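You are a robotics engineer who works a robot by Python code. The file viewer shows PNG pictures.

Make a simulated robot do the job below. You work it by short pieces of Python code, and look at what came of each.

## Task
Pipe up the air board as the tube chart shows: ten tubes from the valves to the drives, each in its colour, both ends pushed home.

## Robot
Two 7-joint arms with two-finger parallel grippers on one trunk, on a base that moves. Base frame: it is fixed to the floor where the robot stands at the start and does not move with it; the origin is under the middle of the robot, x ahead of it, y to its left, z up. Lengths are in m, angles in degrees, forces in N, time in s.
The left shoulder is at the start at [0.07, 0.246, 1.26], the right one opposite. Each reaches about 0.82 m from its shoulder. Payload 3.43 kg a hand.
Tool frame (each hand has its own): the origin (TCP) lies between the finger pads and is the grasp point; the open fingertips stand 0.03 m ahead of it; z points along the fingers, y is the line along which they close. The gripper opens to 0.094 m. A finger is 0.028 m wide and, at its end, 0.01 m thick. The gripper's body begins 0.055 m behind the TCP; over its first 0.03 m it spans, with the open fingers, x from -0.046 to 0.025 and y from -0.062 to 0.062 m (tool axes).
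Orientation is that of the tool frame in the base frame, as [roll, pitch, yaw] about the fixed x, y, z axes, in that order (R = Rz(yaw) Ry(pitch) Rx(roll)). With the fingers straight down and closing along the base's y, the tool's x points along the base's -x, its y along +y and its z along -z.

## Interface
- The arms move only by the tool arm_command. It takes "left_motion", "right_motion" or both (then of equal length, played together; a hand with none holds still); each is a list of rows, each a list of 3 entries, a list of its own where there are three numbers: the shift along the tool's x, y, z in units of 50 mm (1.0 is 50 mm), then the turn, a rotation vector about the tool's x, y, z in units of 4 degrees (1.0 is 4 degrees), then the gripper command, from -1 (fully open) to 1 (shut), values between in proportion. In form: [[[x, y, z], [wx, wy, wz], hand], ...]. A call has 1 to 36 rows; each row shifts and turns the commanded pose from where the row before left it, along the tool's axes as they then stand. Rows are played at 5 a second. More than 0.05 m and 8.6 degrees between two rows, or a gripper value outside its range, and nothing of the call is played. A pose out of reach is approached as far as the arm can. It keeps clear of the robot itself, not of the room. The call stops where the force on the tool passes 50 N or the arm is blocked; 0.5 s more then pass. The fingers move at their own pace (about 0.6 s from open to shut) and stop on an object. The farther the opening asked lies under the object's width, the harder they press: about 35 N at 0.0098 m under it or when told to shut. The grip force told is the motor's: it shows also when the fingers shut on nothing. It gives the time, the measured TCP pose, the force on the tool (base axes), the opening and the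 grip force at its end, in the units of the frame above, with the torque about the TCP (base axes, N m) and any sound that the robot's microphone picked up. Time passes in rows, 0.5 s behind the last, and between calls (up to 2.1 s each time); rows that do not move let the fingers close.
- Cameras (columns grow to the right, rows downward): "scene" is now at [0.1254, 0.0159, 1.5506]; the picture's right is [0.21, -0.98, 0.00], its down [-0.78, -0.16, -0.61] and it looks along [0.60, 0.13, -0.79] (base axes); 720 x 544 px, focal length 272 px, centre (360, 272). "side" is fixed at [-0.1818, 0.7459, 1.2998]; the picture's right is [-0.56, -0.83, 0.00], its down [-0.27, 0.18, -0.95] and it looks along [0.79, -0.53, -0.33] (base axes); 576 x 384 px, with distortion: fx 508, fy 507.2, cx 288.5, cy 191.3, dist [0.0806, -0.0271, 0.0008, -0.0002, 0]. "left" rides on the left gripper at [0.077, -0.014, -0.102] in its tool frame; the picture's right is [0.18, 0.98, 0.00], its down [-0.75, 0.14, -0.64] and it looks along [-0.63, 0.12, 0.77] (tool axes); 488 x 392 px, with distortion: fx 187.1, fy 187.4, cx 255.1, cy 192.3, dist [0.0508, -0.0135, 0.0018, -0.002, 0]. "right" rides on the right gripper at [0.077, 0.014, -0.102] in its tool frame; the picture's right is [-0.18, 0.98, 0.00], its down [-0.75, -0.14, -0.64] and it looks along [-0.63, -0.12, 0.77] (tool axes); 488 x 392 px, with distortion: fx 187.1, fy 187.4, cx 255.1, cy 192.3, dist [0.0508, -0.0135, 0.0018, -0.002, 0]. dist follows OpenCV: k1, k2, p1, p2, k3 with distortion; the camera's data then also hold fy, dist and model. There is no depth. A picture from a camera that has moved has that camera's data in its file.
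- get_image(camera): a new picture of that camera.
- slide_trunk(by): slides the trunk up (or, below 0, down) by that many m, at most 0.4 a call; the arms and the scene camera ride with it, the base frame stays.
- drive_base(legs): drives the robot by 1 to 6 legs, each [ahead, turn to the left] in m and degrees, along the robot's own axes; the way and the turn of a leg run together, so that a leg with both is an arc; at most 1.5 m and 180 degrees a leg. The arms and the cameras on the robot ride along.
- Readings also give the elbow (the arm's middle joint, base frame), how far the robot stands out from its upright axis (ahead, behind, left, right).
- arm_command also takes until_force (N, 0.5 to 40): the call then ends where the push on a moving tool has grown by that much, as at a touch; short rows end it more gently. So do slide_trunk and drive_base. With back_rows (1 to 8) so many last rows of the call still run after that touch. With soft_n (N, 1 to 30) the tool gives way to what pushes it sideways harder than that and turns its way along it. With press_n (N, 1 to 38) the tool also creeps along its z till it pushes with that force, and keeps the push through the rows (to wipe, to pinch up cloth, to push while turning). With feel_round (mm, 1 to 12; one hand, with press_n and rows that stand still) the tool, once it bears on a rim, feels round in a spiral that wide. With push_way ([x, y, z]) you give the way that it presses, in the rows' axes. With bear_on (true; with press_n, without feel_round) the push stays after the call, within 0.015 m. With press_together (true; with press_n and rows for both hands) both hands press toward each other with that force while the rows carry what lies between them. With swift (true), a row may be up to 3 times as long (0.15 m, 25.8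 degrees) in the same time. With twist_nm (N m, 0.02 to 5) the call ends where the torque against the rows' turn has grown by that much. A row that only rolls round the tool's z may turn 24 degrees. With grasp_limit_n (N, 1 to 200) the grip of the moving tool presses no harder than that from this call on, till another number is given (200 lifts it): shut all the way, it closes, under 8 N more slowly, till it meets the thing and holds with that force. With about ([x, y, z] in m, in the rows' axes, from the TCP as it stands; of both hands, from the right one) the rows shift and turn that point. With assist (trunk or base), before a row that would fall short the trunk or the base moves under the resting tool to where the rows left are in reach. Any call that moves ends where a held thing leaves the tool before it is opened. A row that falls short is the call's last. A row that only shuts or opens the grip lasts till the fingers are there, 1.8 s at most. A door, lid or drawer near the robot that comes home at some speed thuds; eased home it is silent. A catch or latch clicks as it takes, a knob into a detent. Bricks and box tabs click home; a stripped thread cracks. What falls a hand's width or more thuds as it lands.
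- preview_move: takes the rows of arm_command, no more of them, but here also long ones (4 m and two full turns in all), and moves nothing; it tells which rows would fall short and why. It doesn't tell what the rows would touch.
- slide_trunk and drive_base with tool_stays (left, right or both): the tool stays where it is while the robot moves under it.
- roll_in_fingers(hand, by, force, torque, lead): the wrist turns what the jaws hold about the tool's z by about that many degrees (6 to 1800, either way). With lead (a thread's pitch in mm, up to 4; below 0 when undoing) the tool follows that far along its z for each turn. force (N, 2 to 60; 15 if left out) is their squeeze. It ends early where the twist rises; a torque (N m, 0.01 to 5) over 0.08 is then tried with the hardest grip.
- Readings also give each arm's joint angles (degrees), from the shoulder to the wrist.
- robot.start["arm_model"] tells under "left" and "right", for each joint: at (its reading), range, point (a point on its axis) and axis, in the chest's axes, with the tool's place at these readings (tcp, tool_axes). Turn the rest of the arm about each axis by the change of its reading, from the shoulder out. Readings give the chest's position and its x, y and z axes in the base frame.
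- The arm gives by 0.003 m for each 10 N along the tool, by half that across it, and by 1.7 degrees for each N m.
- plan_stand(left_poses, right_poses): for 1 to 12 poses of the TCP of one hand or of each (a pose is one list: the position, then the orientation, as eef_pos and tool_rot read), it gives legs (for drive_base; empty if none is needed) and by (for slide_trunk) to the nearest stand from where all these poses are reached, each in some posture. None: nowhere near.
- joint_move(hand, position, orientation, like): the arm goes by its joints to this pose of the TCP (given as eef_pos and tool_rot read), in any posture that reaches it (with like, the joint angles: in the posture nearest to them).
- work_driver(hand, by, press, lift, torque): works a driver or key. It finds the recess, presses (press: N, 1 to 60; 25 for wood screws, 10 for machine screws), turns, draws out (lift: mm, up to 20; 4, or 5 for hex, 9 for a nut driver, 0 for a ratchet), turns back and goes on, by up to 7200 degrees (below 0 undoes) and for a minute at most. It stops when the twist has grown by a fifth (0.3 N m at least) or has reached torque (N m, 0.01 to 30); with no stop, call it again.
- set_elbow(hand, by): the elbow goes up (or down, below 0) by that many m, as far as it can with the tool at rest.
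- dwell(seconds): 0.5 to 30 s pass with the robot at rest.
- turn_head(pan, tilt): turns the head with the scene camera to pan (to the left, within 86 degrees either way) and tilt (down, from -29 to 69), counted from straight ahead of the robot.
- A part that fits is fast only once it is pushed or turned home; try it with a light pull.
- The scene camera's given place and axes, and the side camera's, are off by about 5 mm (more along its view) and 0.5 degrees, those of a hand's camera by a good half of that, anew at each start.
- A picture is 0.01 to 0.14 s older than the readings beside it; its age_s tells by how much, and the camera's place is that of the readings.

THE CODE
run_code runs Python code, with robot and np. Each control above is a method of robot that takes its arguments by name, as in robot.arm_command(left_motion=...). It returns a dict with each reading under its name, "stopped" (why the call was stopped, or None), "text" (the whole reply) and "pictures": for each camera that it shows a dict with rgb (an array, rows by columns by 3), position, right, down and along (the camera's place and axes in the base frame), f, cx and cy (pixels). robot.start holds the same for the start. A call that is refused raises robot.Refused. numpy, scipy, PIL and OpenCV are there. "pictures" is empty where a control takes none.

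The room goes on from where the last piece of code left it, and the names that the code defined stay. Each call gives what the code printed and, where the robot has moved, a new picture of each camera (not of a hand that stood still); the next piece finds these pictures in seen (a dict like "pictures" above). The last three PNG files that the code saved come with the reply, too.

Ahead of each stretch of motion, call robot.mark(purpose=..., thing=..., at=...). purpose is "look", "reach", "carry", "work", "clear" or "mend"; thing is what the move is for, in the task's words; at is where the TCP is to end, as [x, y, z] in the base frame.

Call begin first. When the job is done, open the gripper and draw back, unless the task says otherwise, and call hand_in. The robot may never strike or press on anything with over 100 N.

Request:
begin()

```text
The code runs in /workdir/runs/start0.
clock: 0.0
left_eef_pos: [0.4537, 0.2567, 1.1228]
left_tool_rot: [-180.0, 0.0, 180.0]
left_force: [0.2, -0.7, -0.6]
left_wrist_torque: [-0.01, -0.01, 0.0]
left_gripper_width: 0.0939
left_finger_force: 0.1
left_joint angles: [157.1, 30.9, 15.7, 115.2, -24.8, -65.6, 49.1]
left_elbow: [0.1928, 0.3914, 1.4832]
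right_eef_pos: [0.4064, -0.1248, 1.1184]
right_tool_rot: [-180.0, 0.0, 179.9]
right_force: [0.7, -0.5, -0.6]
right_wrist_torque: [0.0, 0.02, -0.07]
right_gripper_width: 0.0939
right_finger_force: 0.0
right_joint angles: [144.9, 29.6, 42.0, 121.1, 108.2, 70.4, -138.8]
right_elbow: [0.2371, -0.3729, 1.462]
trunk travel left (down, up): [-0.84, 0.0]
robot x, y, heading: [-0.002, -0.0013, -0.1]
stands out: [0.513, 0.272, 0.463, 0.447]
chest position: [0.0005, 0.0004, 1.2605]
chest axes: [[1.0, 0.0, -0.0001], [0.0, 1.0, 0.0], [0.0001, 0.0, 1.0]]
head pan, tilt: [12.0, 52.4]
at 0 s; pictures: scene, right, left, side
```

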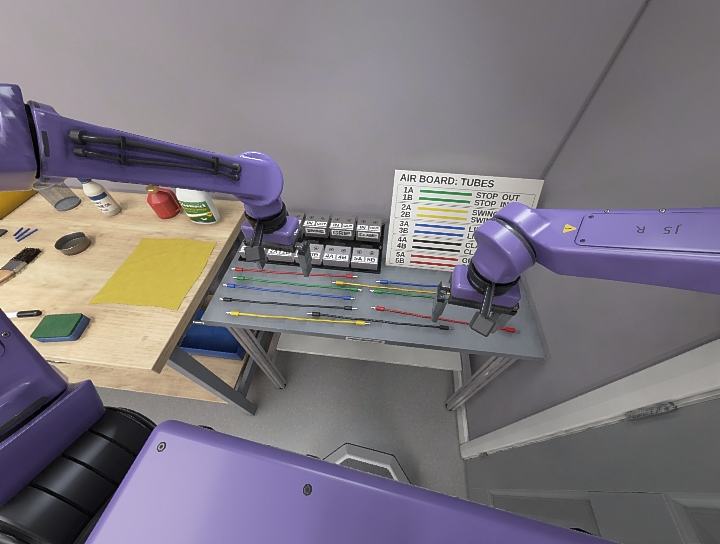

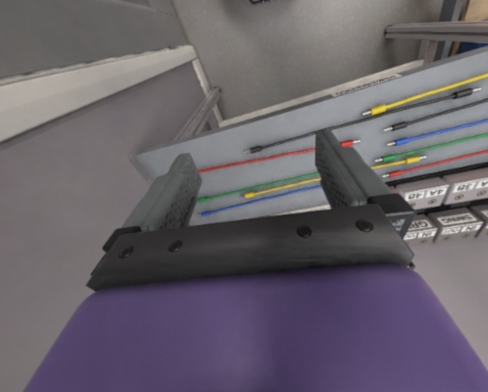

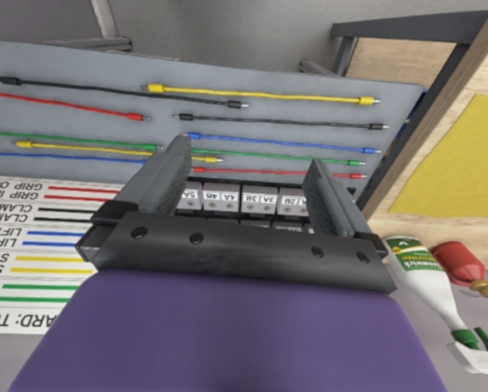

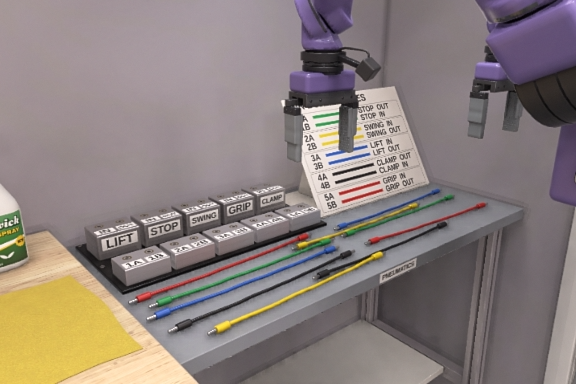

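```python
from PIL import Image
import cv2, json
print(robot.start.keys())
for k,v in robot.start['pictures'].items():
    print(k,{a:b for a,b in v.items() if a!='rgb'})
print(robot.start['arm_model'])
def crop(img,box,s,name):
    im=Image.fromarray(img).crop(box)
    im=im.resize((int(im.width*s),int(im.height*s)),Image.LANCZOS); im.save(name)
P=robot.start['pictures']
crop(P['scene']['rgb'],(200,150,560,370),4,'a.png')
crop(P['side']['rgb'],(60,70,530,370),3,'b.png')
crop(P['left']['rgb'],(0,30,488,350),3,'c.png')
print([m for m in dir(robot) if not m.startswith('_')])
```

```text
dict_keys(['stopped', 'text', 'clock', 'left_eef_pos', 'left_tool_rot', 'left_force', 'left_wrist_torque', 'left_gripper_width', 'left_finger_force', 'left_joint angles', 'left_elbow', 'right_eef_pos', 'right_tool_rot', 'right_force', 'right_wrist_torque', 'right_gripper_width', 'right_finger_force', 'right_joint angles', 'right_elbow', 'trunk travel left (down, up)', 'robot x, y, heading', 'stands out', 'chest position', 'chest axes', 'head pan, tilt', 'pictures', 'arm_model'])
scene {'position': array([0.1254, 0.0159, 1.5506]), 'right': array([ 0.2071, -0.9783,  0.    ]), 'down': array([-0.7753, -0.1641, -0.6099]), 'along': array([ 0.5967,  0.1263, -0.7925]), 'f': 272.1, 'cx': 360.0, 'cy': 272.0, 'age_s': 0.028}
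right {'position': array([ 0.3297, -0.1098,  1.2198]), 'right': array([1.850e-01, 9.828e-01, 7.000e-04]), 'down': array([ 0.7524, -0.1421,  0.6432]), 'along': array([ 0.6322, -0.1185, -0.7657]), 'f': 187.1, 'cx': 255.1, 'cy': 192.3, 'fy': 187.4, 'dist': array([ 0.0508, -0.0135,  0.0018, -0.002 ,  0.    ]), 'model': 'radial', 'age_s': 0.031}
left {'position': array([0.3755, 0.2399, 1.2235]), 'right': array([-0.1844,  0.9829, -0.0018]), 'down': array([0.7531, 0.1425, 0.6423]), 'along': array([ 0.6315,  0.1171, -0.7664]), 'f': 187.1, 'cx': 255.1, 'cy': 192.3, 'fy': 187.4, 'dist': array([ 0.0508, -0.0135,  0.0018, -0.002 ,  0.    ]), 'model': 'radial', 'age_s': 0.029}
side {'position': array([-0.1818,  0.7459,  1.2998]), 'right': array([-0.5568, -0.8307,  0.    ]), 'down': array([-0.2707,  0.1814, -0.9454]), 'along': array([ 0.7853, -0.5264, -0.3259]), 'f': 508.0, 'cx': 288.5, 'cy': 191.3, 'fy': 507.2, 'dist': array([ 0.0806, -0.0271,  0.0008, -0.0002,  0.    ]), 'model': 'radial', 'age_s': 0.045}
{'left': {'at': [157.08, 30.91, 15.73, 115.16, -24.76, -65.61, 49.09], 'range': [[-66.0, 170.0], [-23.0, 147.0], [-147.0, 147.0], [2.0, 144.0], [-164.0, 164.0], [-164.0, 164.0], [-172.0, 172.0]], 'point': [[0.0698, 0.177, 0.0001], [0.0698, 0.2462, 0.0001], [0.0989, 0.2908, 0.0687], [0.1945, 0.3881, 0.2216], [0.2912, 0.353, 0.1799], [0.4526, 0.2555, 0.0527], [0.4527, 0.2555, -0.0023]], 'axis': [[0.0, -1.0, 0.0], [-0.9211, 0.0, 0.3893], [-0.334, -0.5137, -0.7903], [0.0572, 0.8259, -0.561], [-0.7095, 0.4289, 0.5591], [-0.6546, -0.5676, 0.4993], [-0.0011, -0.0002, 1.0]], 'slides': [False, False, False, False, False, False, False], 'tcp': [0.4528, 0.2555, -0.1373], 'tool_axes': [[-1.0, -0.0007, -0.0011], [-0.0007, 1.0, 0.0002], [0.0011, 0.0002, -1.0]]}, 'right': {'at': [144.91, 29.57, 42.03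, 121.07, 108.17, 70.38, -138.75], 'range': [[-66.0, 170.0], [-23.0, 147.0], [-147.0, 147.0], [2.0, 144.0], [-164.0, 164.0], [-164.0, 164.0], [-172.0, 172.0]], 'point': [[0.0698, -0.1771, 0.0001], [0.0698, -0.2463, 0.0001], [0.1133, -0.2892, 0.0619], [0.2382, -0.372, 0.2015], [0.3087, -0.2949, 0.1635], [0.4054, -0.1236, 0.0495], [0.4055, -0.1236, -0.0055]], 'axis': [[0.0, -1.0, 0.0], [0.8183, 0.0, -0.5748], [0.4999, -0.4936, 0.7117], [-0.3372, 0.646, 0.6849], [0.4253, 0.7535, -0.5014], [-0.5694, 0.6518, -0.5009], [0.0013, 0.0, -1.0]], 'slides': [False, False, False, False, False, False, False], 'tcp': [0.4057, -0.1236, -0.1405], 'tool_axes': [[-1.0, 0.0013, -0.0013], [0.0013, 1.0, 0.0], [0.0013, 0.0, -1.0]]}}
['Refused', 'start']
at 0 s; pictures: a.png, b.png, c.png
```

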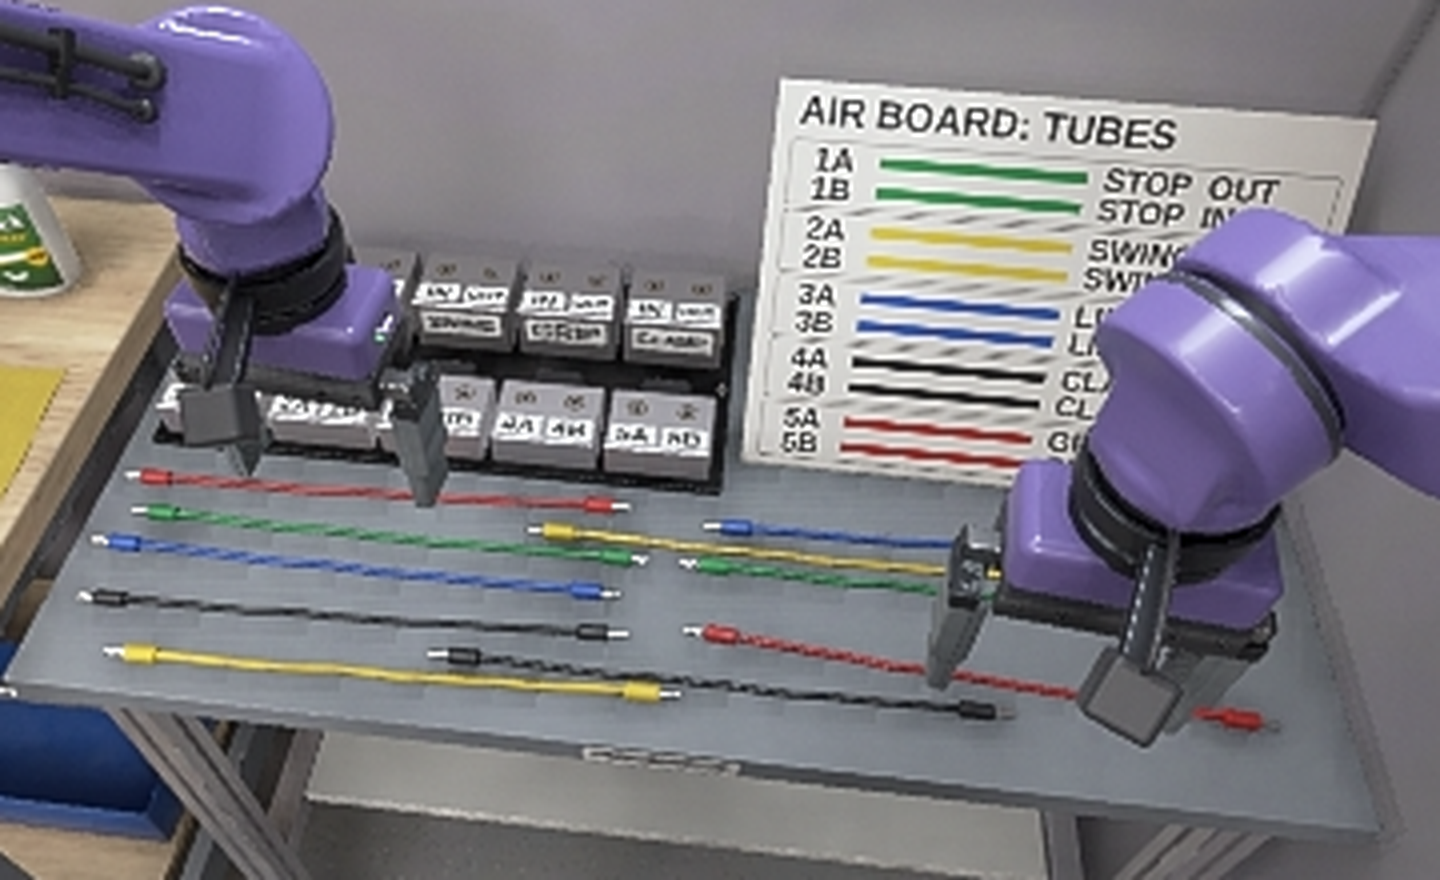

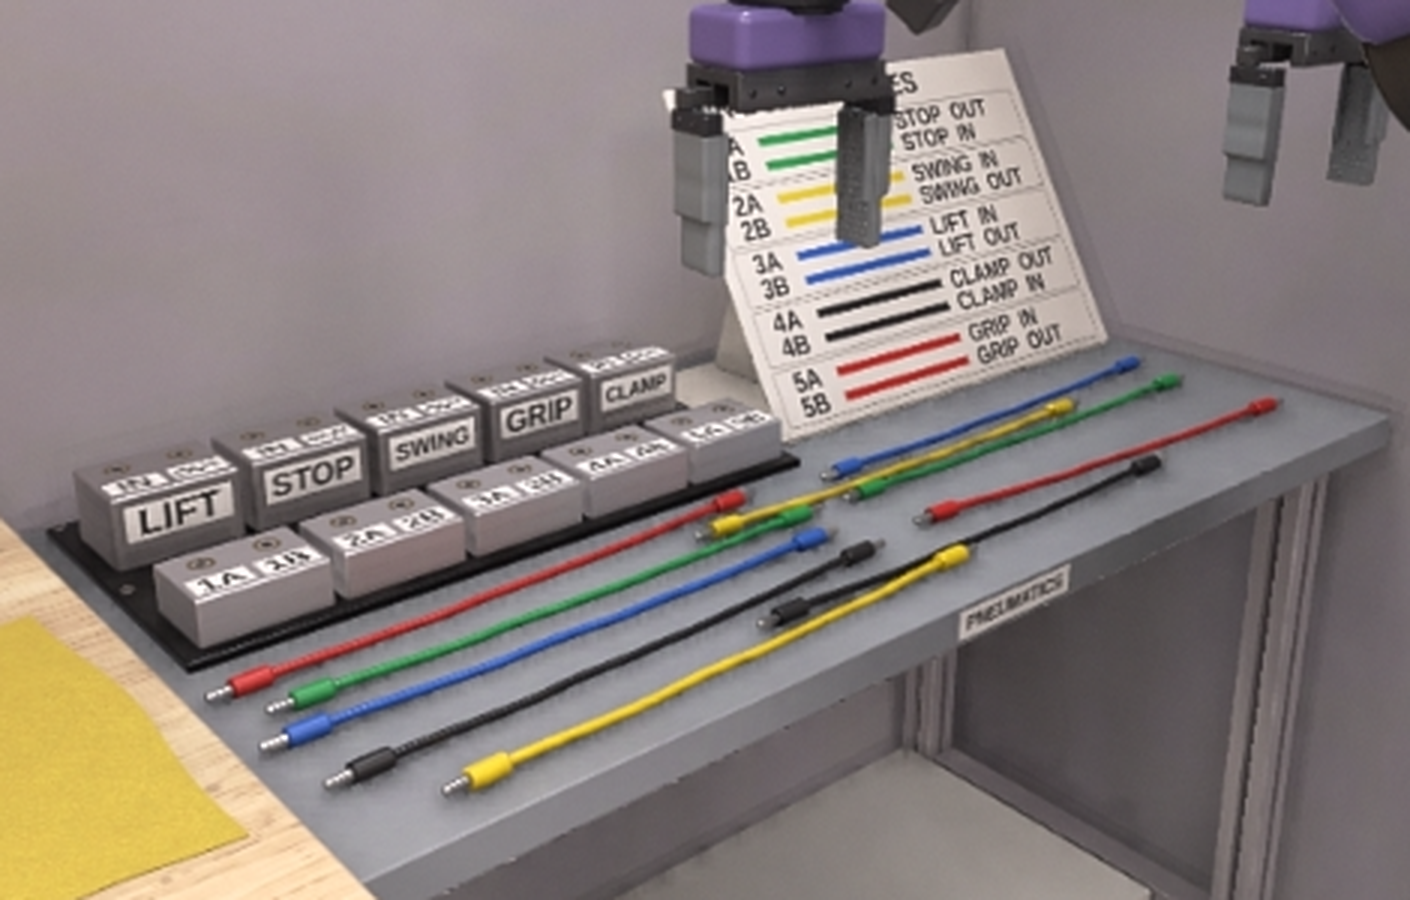

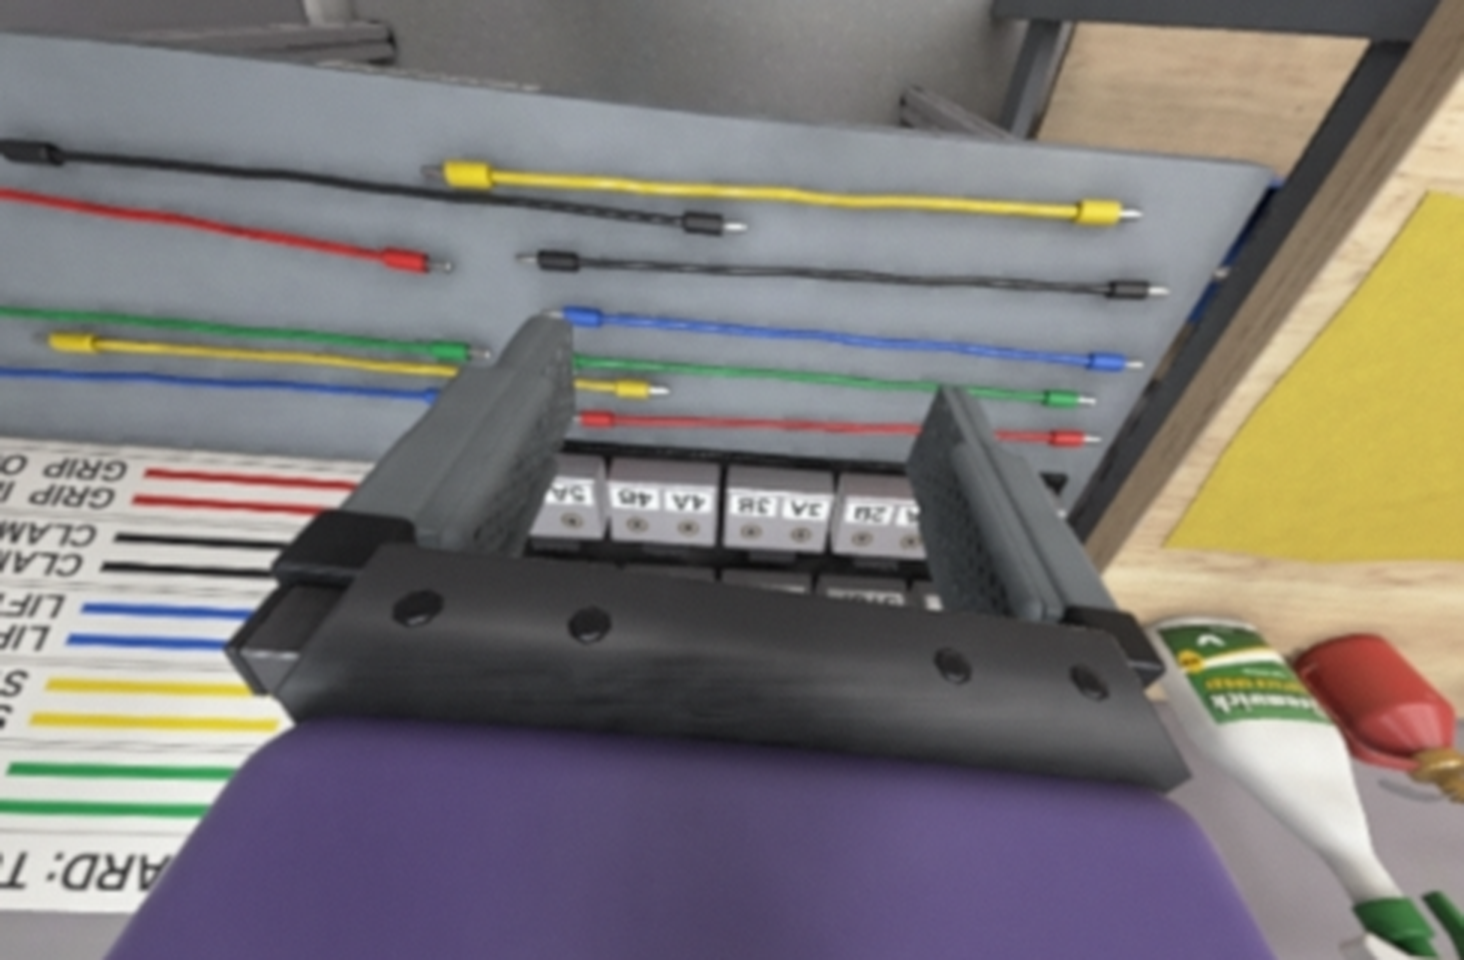

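```python
from scipy.spatial.transform import Rotation as Rot
from scipy.optimize import least_squares
np.set_printoptions(precision=4,suppress=True,linewidth=160)
def Kof(c): return np.array([[c['f'],0,c['cx']],[0,c.get('fy',c['f']),c['cy']],[0,0,1.]])
def Dof(c): return np.array(c.get('dist',np.zeros(5)),float)
def Rof(c):
    M=np.array([c['right'],c['down'],c['along']],float).T
    u,s,vt=np.linalg.svd(M); return u@vt
def ray(c,uv):
    n=cv2.undistortPoints(np.array([[uv]],float),Kof(c),Dof(c))[0,0]
    d=Rof(c)@np.array([n[0],n[1],1]); return np.array(c['position'],float),d/np.linalg.norm(d)
def proj(c,p):
    p=np.atleast_2d(np.array(p,float)); q=(p-c['position'])@Rof(c)
    uv,_=cv2.projectPoints(q,np.zeros(3),np.zeros(3),Kof(c),Dof(c)); return uv[:,0] if len(p)>1 else uv[0,0]
def onz(c,uv,z):
    o,d=ray(c,uv); return o+d*(z-o[2])/d[2]
def tri(*obs):
    A=np.zeros((3,3));b=np.zeros(3)
    for c,uv in obs:
        o,d=ray(c,uv);M=np.eye(3)-np.outer(d,d);A+=M;b+=M@o
    p=np.linalg.solve(A,b)
    return p,[np.round(proj(c,p)-uv,1) for c,uv in obs]
def grab(cam,n=4):
    ims=[];c=None
    for i in range(n):
        r=robot.get_image(camera=cam); c=r['pictures'][cam]; ims.append(c['rgb'].astype(float))
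    c=dict(c); c['rgb']=np.clip(np.mean(ims,0),0,255).astype(np.uint8); return c
from PIL import ImageDraw
def zoom(c,box,s,name,pts=None,grid=10):
    img=c['rgb'] if isinstance(c,dict) else c
    im=Image.fromarray(img).crop(box)
    im=im.resize((int(im.width*s),int(im.height*s)),Image.BICUBIC)
    d=ImageDraw.Draw(im)
    if grid:
        for x in range((box[0]//grid+1)*grid,box[2],grid):
            X=(x+.5-box[0])*s; d.line([X,0,X,8],fill=(255,255,0)); d.text((X-8,9),str(x),fill=(255,255,0))
        for y in range((box[1]//grid+1)*grid,box[3],grid):
            Y=(y+.5-box[1])*s; d.line([0,Y,8,Y],fill=(255,255,0)); d.text((10,Y-5),str(y),fill=(255,255,0))
    if pts is not None:
        for p in np.atleast_2d(pts):
            X=(p[0]+.5-box[0])*s;Y=(p[1]+.5-box[1])*s
            d.line([X-4,Y,X+4,Y],fill=(255,0,255));d.line([X,Y-4,X,Y+4],fill=(255,0,255))
    if name: im.save(name)
    return im
S0={k:grab(k,6) for k in ['scene','side','left','right']}
print(robot.get_image(camera='scene')['text'])
zoom(S0['scene'],(230,200,400,290),9,'a.png')
zoom(S0['side'],(70,175,330,315),6,'b.png')
zoom(S0['right'],(300,60,488,260),7,'c.png')
```

```text
taken
at 0 s; pictures: a.png, b.png, c.png
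```

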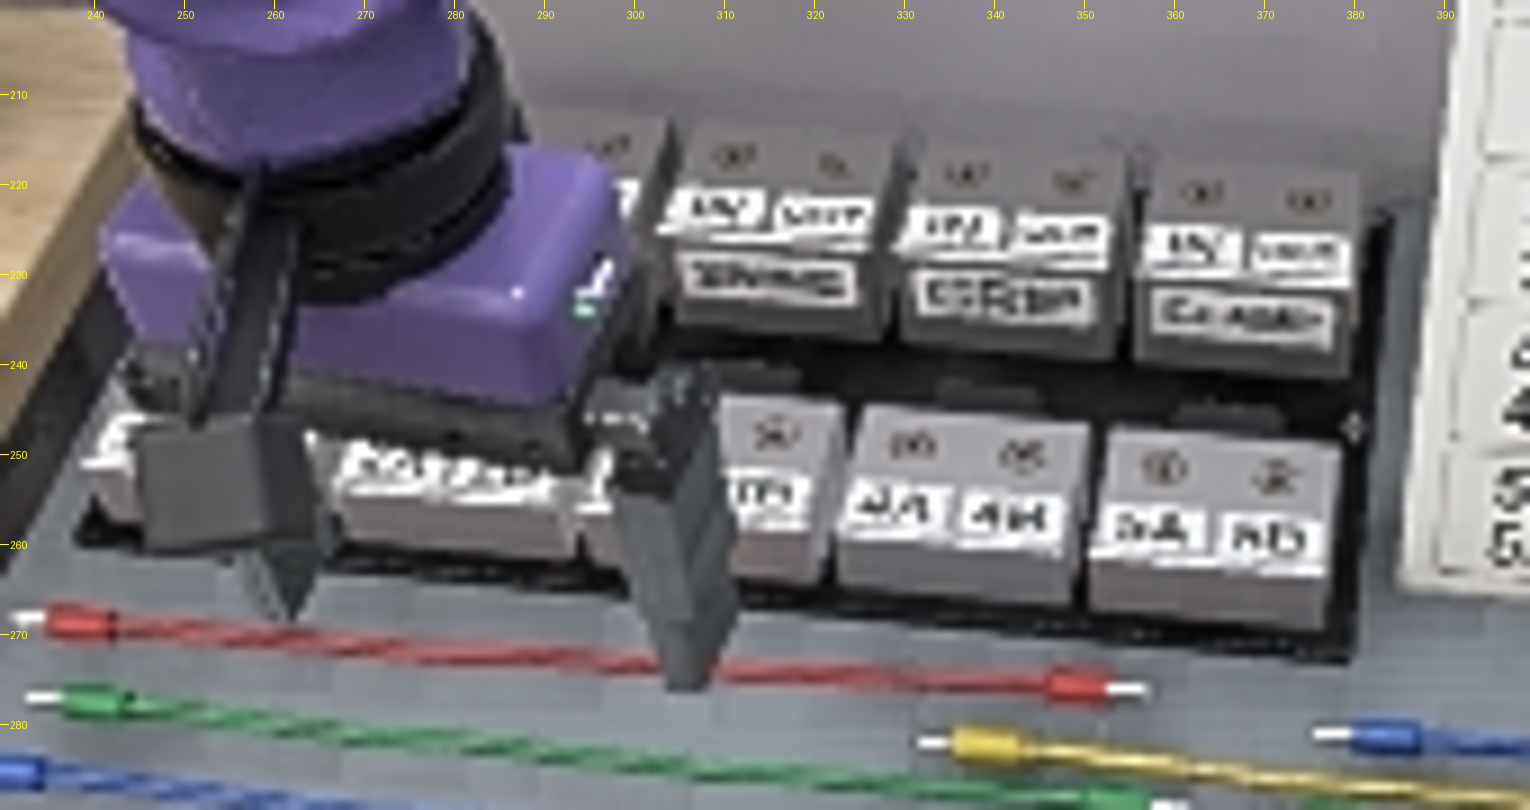

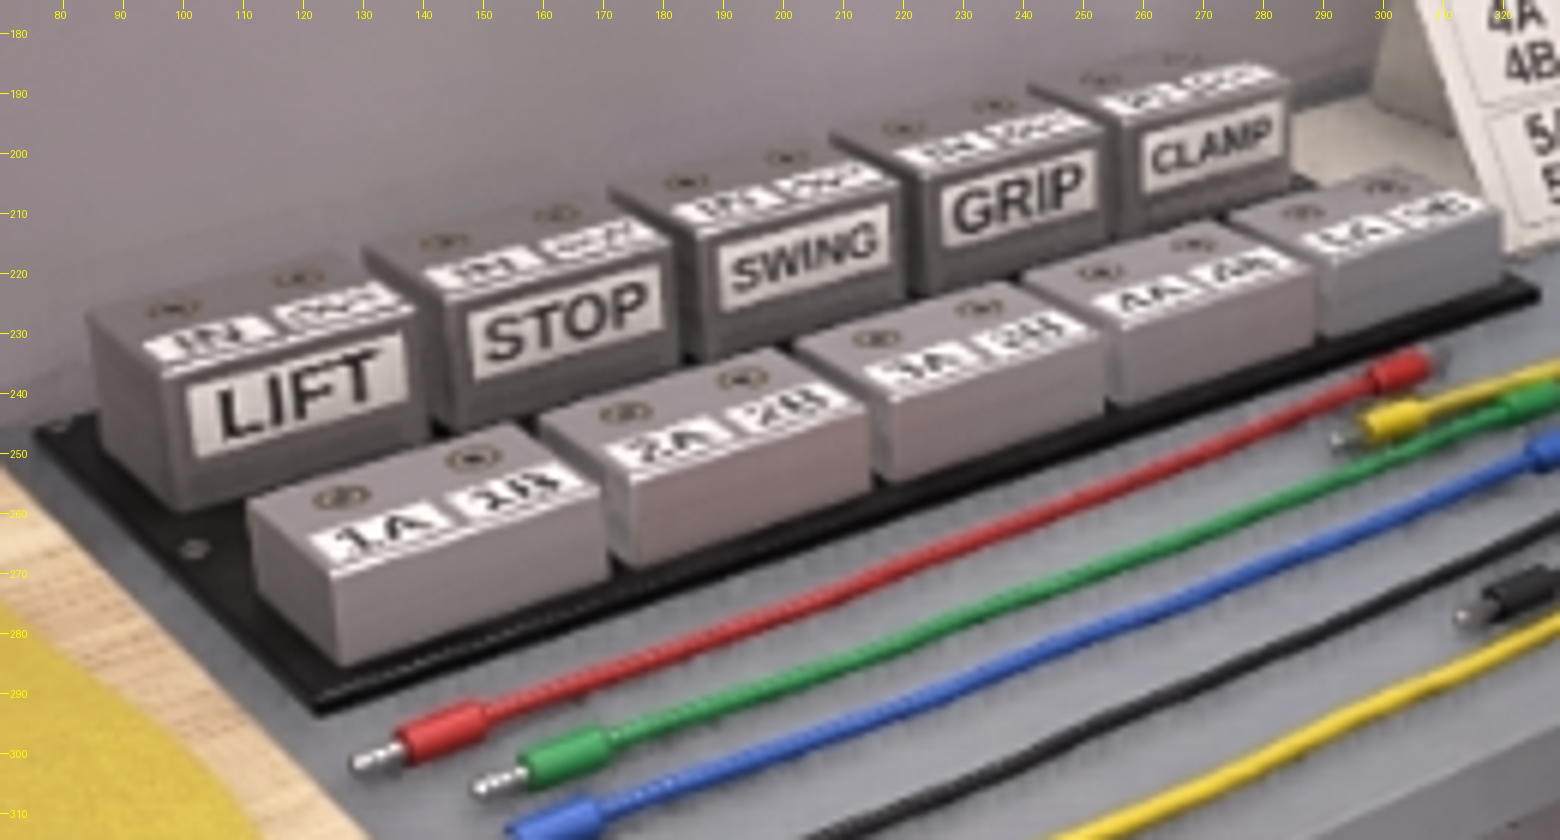

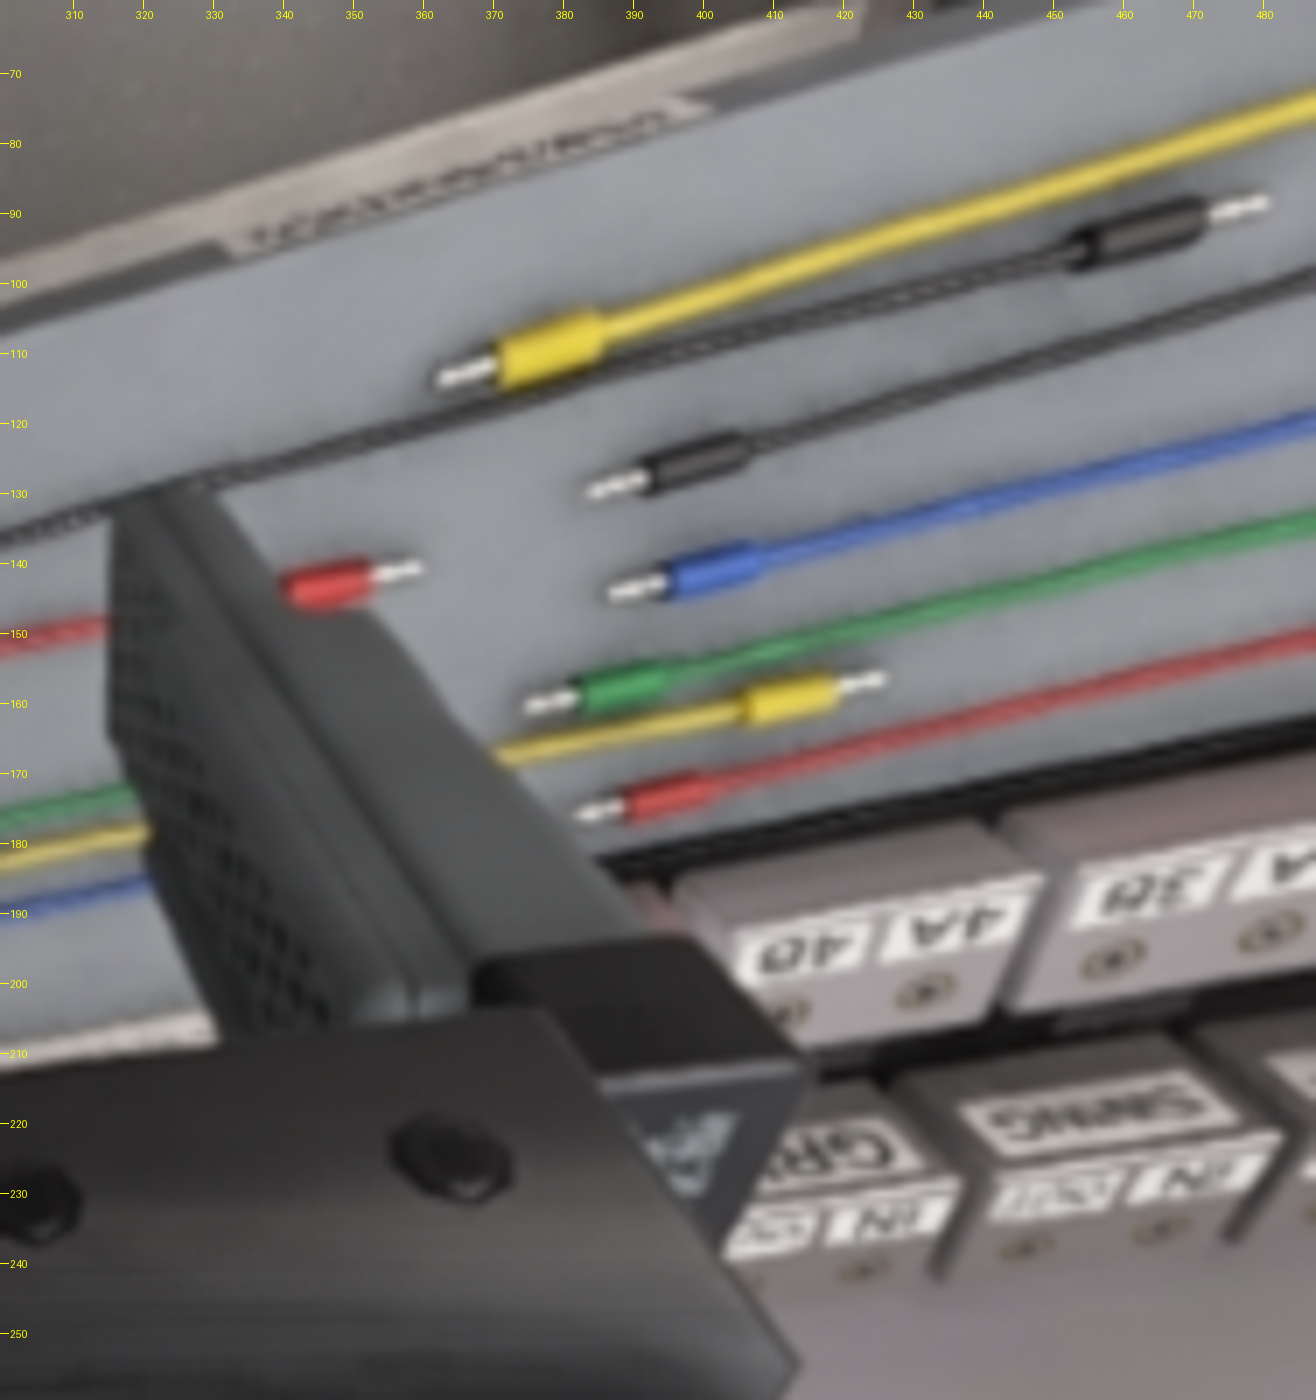

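```python
zoom(S0['scene'],(210,255,380,335),9,'a.png')
zoom(S0['scene'],(360,255,530,345),9,'b.png')
zoom(S0['side'],(290,175,500,290),7,'c.png')
```

```text
at 0 s; pictures: a.png, b.png, c.png
```

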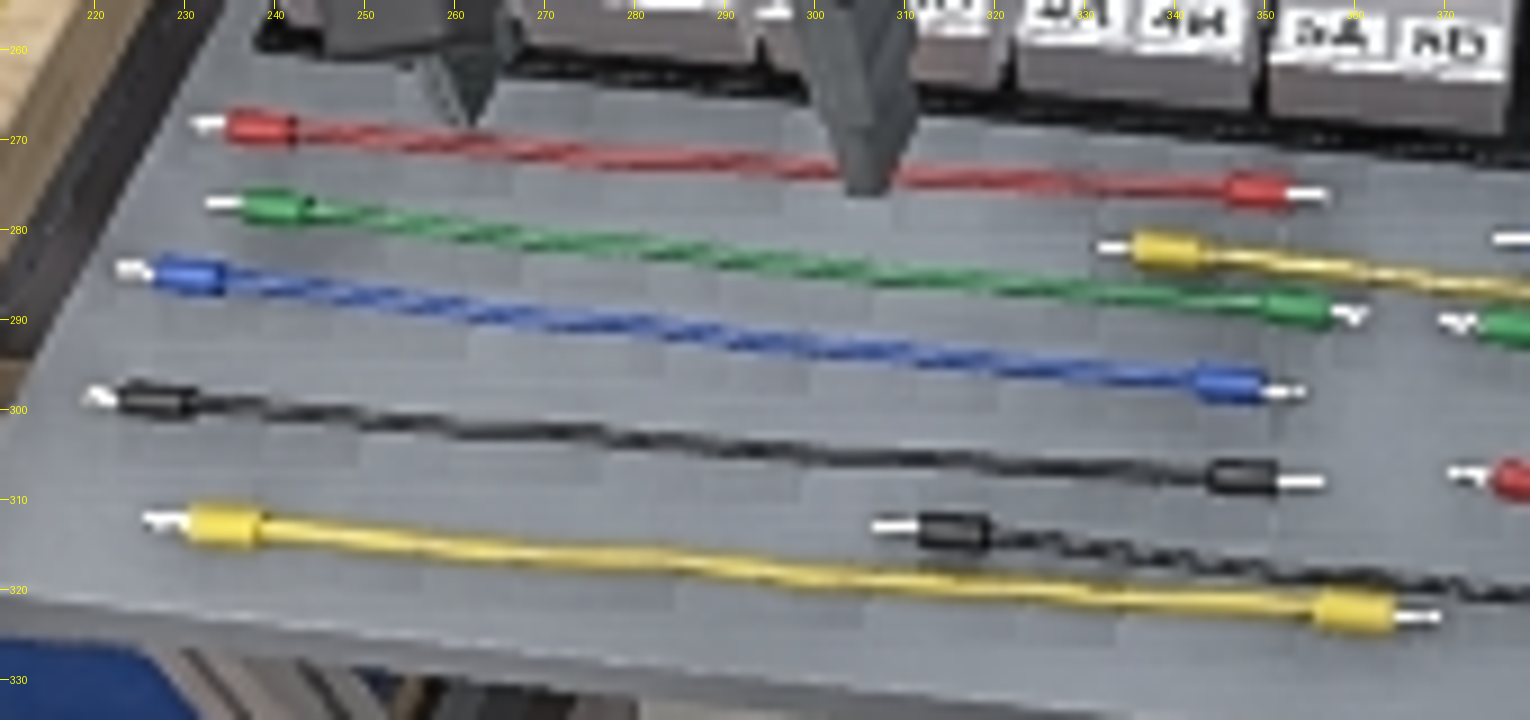

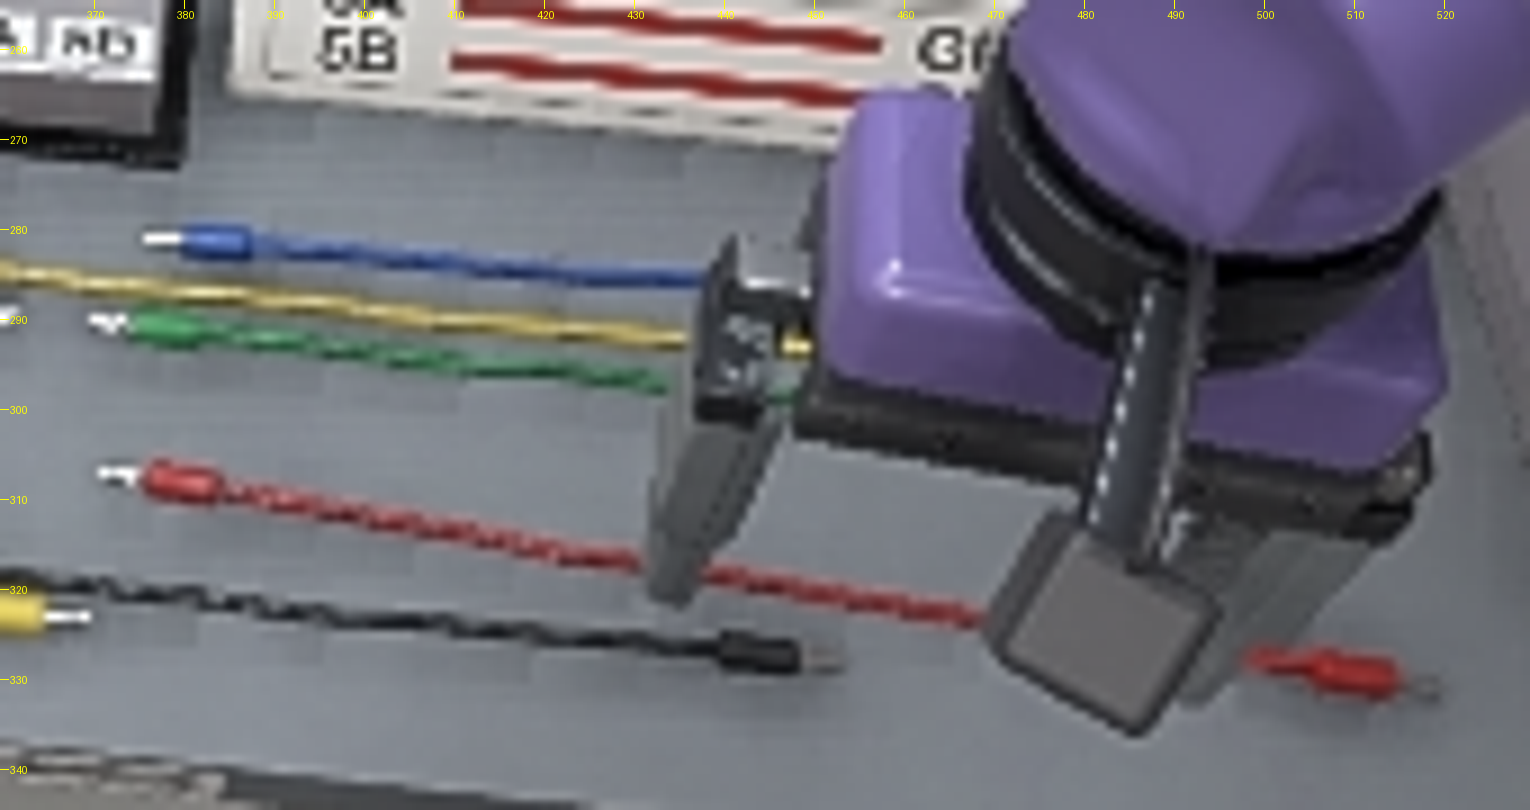

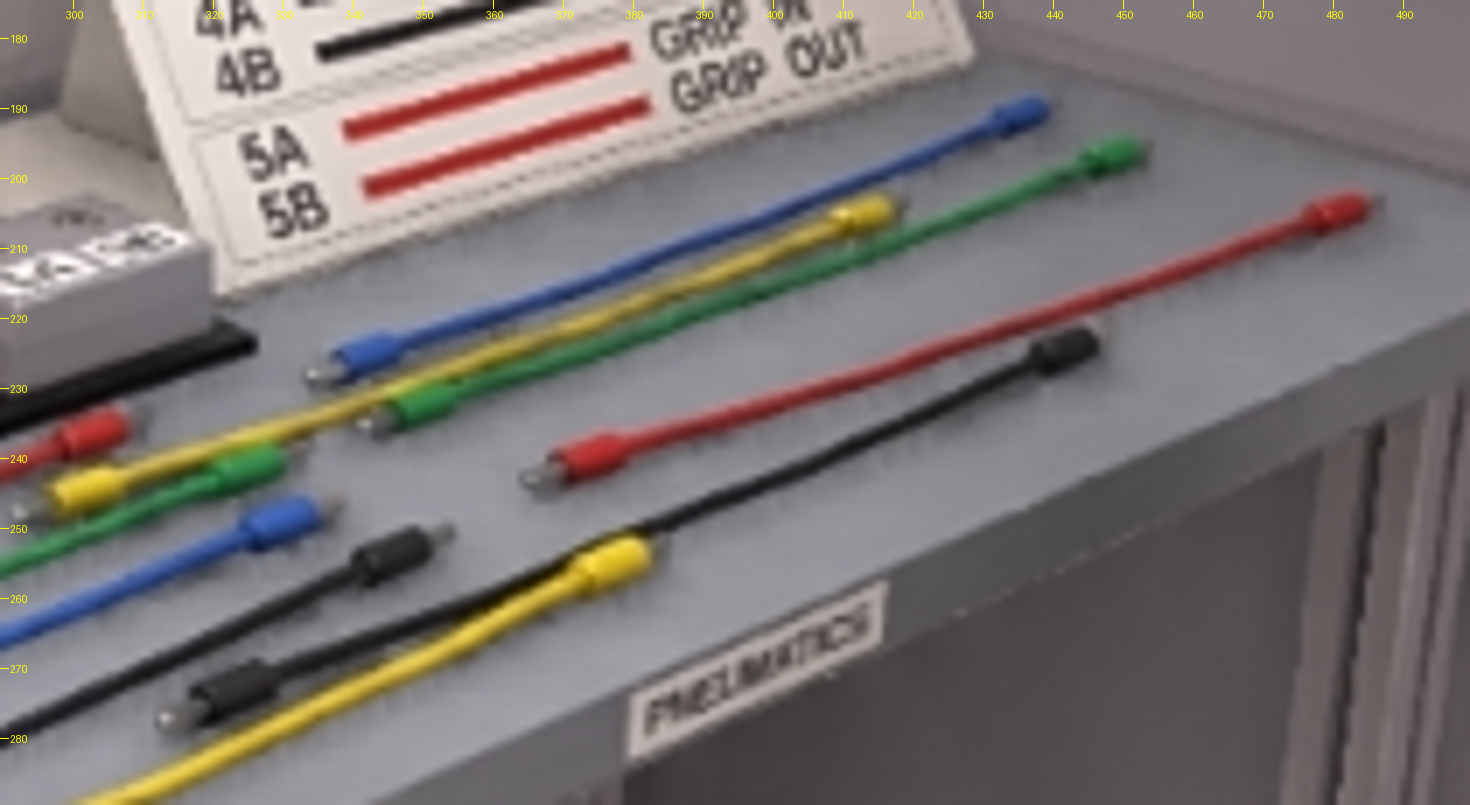

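```python
zoom(S0['left'],(170,70,400,225),7,'a.png')
zoom(S0['left'],(0,65,200,185),7,'b.png')
zoom(S0['right'],(180,125,330,225),8,'c.png')
```

```text
at 0 s; pictures: a.png, b.png, c.png
```

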